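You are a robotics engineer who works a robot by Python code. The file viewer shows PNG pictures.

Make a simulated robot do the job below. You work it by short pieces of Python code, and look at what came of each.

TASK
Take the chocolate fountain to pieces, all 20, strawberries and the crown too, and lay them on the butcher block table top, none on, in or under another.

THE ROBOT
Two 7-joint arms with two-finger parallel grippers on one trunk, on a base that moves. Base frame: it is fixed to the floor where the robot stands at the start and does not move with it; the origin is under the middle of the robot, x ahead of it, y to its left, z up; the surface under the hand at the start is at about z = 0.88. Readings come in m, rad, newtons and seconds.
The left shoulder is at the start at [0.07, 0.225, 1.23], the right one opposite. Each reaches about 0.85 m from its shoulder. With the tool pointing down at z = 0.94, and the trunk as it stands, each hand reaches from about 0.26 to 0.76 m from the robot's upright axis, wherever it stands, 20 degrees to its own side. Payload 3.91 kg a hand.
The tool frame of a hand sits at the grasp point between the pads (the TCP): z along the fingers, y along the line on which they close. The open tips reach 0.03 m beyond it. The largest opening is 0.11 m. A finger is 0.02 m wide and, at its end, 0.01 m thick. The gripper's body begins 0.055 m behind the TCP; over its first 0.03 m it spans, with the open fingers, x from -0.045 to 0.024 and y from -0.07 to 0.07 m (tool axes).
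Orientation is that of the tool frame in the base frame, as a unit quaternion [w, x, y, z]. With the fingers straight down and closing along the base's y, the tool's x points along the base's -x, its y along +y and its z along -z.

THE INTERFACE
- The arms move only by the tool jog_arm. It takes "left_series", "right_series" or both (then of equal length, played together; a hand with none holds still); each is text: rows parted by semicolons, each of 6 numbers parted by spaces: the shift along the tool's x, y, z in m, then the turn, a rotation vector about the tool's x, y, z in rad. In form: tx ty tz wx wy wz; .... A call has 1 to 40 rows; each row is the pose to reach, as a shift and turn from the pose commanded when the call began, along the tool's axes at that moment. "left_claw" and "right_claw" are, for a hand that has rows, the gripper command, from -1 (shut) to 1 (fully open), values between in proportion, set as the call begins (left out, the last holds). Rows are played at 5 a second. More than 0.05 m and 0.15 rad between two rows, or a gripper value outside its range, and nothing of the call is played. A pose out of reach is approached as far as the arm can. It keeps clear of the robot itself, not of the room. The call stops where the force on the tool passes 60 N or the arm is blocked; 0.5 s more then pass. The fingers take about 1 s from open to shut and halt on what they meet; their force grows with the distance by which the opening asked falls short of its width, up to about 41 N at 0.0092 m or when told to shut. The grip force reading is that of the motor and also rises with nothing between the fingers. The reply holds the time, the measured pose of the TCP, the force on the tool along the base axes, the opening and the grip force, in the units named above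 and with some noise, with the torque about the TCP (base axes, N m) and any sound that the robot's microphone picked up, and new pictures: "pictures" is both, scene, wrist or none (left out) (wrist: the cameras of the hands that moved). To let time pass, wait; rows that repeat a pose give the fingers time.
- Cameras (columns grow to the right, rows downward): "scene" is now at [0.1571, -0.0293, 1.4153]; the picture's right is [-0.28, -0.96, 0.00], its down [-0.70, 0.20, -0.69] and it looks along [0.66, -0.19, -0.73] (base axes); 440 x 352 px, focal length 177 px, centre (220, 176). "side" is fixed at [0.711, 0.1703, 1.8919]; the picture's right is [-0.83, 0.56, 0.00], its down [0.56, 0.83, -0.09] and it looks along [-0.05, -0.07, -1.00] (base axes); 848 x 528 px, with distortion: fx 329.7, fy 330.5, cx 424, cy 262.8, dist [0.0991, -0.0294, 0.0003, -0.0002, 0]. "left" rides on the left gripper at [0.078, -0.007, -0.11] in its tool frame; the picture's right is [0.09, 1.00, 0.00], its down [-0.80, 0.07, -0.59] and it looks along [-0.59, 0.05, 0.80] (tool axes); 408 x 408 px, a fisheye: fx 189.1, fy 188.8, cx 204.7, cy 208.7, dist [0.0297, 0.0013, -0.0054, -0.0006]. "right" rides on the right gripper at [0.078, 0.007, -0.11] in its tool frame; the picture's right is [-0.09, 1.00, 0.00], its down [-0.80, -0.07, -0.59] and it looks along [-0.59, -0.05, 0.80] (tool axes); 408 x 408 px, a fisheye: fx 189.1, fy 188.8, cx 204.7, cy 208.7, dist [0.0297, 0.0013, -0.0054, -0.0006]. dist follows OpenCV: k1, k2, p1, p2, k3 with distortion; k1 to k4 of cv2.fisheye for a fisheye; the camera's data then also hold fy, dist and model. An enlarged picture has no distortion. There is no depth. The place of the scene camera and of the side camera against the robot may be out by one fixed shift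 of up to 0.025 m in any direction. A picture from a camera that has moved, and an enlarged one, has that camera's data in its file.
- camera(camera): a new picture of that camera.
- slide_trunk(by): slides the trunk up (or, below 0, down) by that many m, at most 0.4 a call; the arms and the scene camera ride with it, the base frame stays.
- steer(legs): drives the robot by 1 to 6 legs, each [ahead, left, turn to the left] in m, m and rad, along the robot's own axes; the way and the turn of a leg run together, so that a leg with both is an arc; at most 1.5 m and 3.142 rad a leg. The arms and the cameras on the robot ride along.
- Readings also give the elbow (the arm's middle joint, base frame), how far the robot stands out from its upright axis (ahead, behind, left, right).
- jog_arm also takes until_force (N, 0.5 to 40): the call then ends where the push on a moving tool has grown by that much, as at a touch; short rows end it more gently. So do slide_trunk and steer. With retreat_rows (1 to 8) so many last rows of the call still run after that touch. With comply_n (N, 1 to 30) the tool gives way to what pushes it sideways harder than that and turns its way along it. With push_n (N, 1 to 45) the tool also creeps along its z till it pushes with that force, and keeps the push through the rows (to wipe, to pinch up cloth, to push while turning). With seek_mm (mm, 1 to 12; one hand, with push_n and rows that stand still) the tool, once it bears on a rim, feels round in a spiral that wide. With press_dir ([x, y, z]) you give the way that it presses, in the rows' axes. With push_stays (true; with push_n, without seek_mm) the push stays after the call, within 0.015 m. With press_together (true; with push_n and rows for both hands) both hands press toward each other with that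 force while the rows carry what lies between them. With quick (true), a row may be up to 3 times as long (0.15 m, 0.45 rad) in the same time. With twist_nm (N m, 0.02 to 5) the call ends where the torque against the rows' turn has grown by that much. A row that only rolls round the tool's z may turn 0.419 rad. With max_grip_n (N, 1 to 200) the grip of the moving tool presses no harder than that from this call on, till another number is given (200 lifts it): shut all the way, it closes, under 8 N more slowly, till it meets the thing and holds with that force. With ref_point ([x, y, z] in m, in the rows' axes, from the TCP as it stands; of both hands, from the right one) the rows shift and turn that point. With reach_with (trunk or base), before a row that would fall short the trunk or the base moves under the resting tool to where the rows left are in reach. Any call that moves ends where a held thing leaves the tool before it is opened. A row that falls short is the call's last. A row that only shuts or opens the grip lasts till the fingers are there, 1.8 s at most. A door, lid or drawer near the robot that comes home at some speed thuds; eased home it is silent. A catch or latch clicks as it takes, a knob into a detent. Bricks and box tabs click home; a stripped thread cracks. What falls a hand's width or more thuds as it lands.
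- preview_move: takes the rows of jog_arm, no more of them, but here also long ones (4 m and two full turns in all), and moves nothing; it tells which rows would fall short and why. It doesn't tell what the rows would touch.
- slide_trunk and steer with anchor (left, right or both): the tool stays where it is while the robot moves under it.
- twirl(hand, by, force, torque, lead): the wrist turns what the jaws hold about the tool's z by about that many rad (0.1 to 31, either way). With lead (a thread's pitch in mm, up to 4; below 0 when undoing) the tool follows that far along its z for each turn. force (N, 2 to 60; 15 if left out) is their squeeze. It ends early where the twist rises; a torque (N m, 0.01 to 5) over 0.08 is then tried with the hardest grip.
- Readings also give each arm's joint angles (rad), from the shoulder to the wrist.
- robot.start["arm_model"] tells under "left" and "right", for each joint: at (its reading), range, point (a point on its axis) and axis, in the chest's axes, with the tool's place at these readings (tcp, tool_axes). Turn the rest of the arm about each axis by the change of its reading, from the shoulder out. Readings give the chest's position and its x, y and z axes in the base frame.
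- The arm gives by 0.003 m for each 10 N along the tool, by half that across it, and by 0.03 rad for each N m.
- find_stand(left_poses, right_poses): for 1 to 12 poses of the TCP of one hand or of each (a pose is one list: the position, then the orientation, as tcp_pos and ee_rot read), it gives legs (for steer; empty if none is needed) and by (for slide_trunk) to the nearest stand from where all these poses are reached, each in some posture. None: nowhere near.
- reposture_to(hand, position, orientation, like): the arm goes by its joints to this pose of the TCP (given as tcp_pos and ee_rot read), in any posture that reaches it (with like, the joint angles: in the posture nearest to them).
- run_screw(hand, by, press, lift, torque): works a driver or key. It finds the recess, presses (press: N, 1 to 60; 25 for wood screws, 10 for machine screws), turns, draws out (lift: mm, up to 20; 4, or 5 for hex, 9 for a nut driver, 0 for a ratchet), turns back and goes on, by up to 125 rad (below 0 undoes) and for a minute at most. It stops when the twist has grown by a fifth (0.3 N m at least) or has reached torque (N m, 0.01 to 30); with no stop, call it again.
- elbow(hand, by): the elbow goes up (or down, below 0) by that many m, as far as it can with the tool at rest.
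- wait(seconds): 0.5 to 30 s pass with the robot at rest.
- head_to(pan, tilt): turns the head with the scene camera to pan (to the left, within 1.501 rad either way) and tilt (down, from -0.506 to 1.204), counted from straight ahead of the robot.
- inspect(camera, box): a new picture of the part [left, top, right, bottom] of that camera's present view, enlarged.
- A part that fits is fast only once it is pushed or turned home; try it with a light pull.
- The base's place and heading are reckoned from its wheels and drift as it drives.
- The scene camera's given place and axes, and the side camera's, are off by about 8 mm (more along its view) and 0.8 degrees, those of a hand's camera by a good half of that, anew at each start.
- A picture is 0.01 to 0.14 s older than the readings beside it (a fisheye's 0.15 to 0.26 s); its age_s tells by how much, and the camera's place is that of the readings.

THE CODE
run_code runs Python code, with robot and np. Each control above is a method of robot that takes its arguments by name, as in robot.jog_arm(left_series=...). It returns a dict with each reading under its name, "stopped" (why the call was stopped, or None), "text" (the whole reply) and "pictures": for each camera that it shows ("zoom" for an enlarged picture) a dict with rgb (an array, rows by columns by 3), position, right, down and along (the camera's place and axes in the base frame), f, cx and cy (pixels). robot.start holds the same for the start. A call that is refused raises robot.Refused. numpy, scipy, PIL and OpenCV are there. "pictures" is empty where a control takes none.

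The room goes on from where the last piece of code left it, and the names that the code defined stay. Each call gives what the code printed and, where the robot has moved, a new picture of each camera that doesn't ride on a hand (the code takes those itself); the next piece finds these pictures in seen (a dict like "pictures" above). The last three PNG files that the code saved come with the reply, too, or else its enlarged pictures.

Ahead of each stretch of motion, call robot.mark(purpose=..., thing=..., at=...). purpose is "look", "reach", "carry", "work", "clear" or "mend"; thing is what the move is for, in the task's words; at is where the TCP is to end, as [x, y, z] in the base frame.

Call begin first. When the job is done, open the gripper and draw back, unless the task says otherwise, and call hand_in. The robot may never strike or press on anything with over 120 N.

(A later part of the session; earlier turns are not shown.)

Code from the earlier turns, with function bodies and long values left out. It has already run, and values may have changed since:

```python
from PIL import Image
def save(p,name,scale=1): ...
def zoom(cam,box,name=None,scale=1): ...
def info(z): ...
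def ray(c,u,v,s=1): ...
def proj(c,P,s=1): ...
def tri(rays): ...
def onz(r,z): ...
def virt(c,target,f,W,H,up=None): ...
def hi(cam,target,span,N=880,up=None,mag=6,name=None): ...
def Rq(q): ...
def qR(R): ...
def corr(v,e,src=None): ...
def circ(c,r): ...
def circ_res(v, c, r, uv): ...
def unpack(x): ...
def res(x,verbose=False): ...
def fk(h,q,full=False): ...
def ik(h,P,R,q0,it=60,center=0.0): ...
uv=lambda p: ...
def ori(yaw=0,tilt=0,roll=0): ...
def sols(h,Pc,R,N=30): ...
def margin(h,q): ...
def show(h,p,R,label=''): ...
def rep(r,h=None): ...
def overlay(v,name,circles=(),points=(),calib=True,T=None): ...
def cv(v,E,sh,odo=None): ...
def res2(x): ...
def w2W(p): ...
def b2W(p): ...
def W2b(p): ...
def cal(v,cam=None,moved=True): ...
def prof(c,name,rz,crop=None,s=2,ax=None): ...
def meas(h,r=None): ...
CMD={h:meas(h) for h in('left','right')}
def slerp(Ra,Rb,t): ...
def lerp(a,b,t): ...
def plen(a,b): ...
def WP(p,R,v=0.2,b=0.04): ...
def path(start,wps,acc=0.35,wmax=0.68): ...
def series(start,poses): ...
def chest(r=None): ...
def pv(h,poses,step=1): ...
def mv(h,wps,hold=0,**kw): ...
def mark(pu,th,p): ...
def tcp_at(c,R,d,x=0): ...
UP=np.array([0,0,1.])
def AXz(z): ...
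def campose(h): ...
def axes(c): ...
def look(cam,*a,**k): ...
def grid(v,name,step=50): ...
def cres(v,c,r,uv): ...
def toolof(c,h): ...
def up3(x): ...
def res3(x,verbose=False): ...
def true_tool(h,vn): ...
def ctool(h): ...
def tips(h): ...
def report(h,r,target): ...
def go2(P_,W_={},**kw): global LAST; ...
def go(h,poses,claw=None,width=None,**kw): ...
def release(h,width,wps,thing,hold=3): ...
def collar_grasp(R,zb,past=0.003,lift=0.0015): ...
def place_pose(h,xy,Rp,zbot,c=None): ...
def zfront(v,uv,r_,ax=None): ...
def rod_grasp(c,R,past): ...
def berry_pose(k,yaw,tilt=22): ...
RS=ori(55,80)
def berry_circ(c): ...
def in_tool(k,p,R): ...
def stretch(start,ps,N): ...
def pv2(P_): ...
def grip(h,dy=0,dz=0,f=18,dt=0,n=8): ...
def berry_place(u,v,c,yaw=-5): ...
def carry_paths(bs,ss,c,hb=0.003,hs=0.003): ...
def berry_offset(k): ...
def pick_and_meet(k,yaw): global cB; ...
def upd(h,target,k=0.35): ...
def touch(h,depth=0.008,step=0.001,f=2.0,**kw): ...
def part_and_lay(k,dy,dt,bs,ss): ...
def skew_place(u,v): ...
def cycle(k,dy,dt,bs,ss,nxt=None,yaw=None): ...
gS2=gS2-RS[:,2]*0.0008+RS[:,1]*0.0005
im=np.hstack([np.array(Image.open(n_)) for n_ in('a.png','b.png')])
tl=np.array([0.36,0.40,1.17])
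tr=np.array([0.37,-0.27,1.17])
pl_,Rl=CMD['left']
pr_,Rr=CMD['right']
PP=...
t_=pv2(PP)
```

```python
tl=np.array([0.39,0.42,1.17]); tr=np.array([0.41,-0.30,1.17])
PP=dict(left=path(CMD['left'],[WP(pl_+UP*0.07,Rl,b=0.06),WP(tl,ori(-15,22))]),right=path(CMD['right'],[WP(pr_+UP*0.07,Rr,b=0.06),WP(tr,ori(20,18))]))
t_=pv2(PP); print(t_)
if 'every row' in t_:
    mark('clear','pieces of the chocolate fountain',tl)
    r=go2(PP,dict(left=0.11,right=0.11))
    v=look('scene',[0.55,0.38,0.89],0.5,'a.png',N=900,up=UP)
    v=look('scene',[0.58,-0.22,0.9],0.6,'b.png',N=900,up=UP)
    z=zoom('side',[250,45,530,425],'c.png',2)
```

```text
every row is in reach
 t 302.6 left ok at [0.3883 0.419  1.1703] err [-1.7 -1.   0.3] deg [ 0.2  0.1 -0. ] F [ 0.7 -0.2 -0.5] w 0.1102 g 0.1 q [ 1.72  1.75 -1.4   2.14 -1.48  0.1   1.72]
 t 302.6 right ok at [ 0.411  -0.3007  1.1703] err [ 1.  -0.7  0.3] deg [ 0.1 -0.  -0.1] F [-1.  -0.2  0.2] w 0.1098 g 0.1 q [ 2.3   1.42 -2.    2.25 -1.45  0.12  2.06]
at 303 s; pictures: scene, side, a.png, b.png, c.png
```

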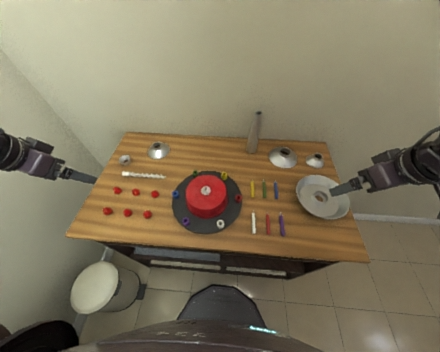

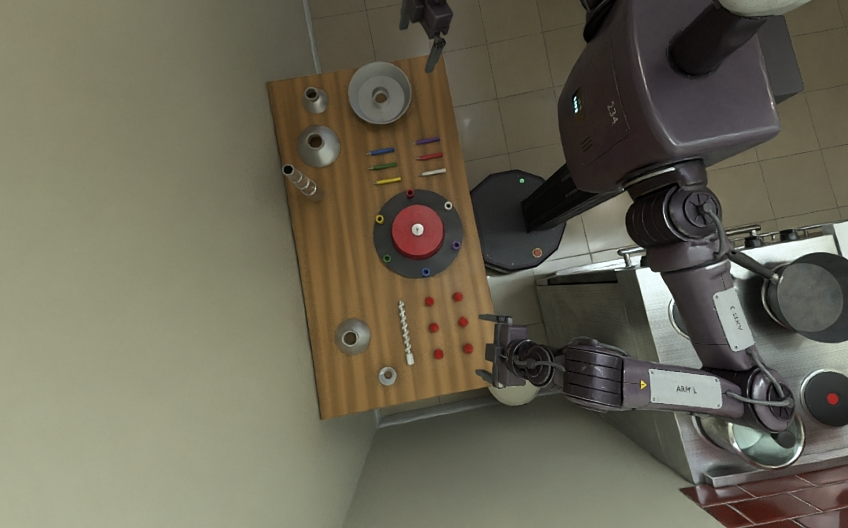

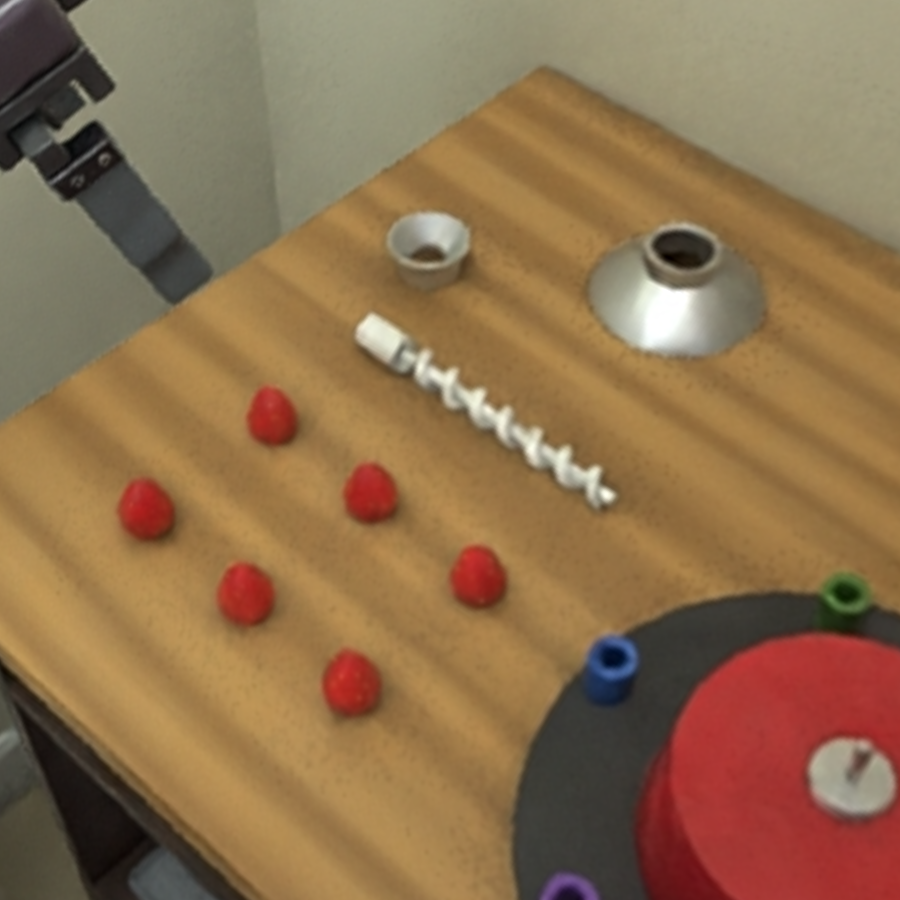

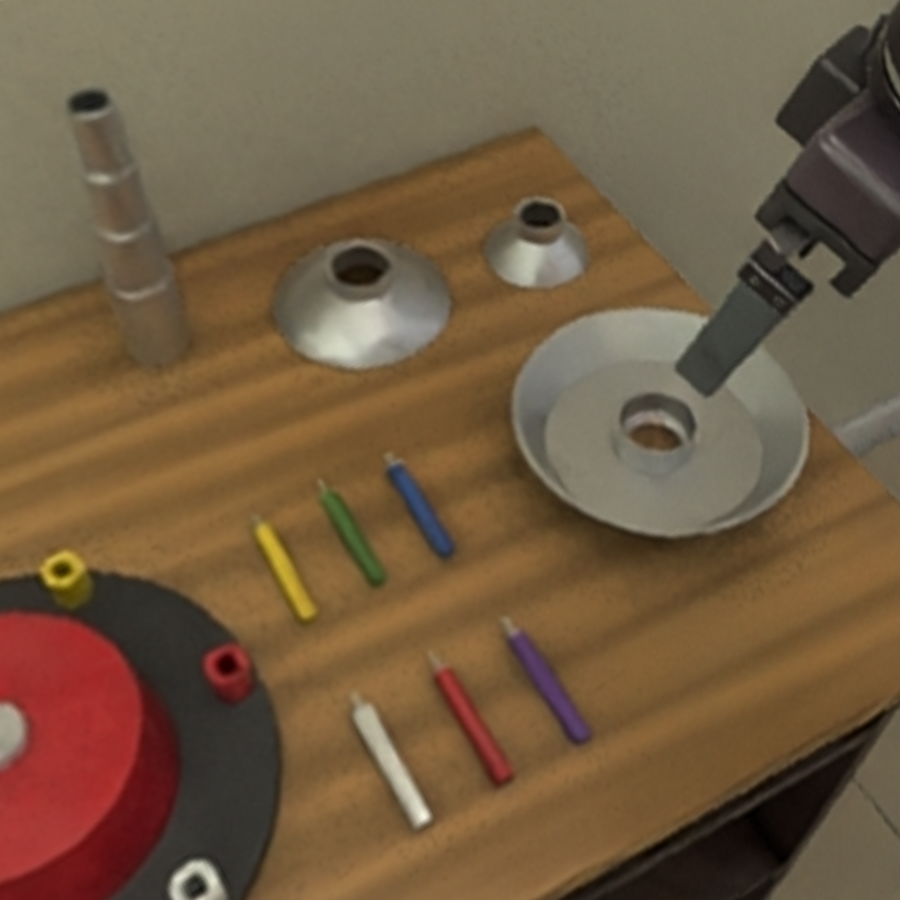

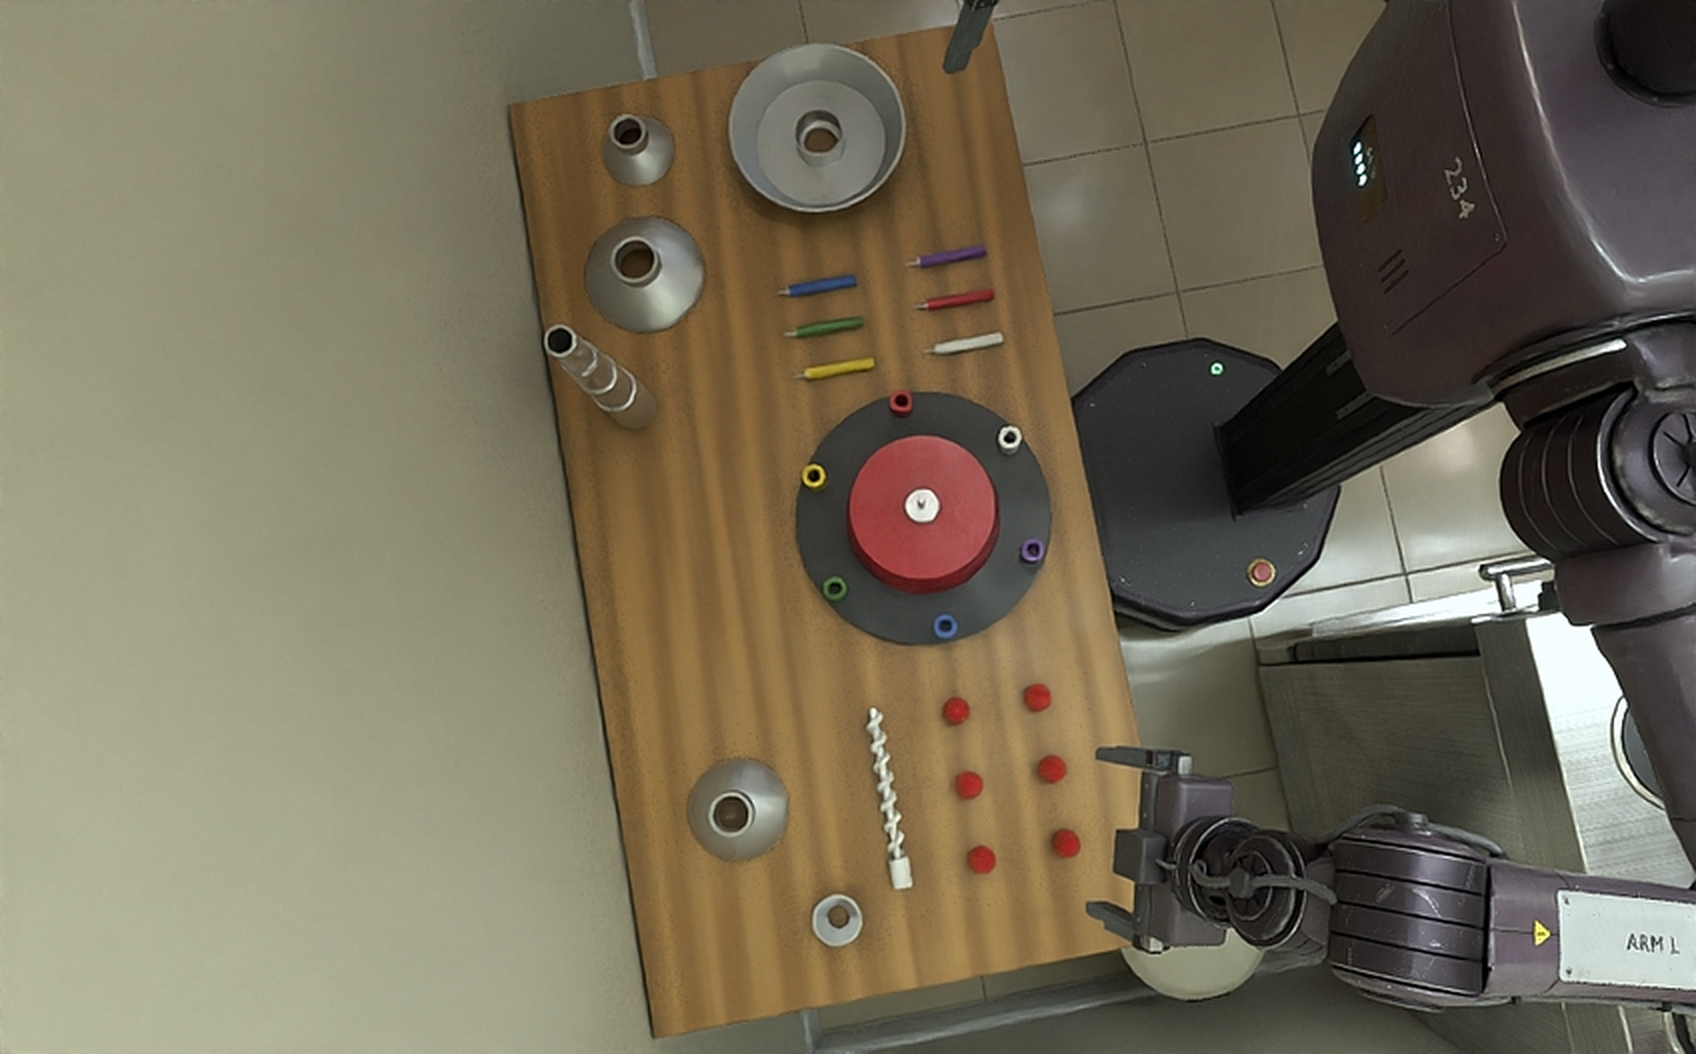

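Request:
hand_in()

```text
Handed in.
```

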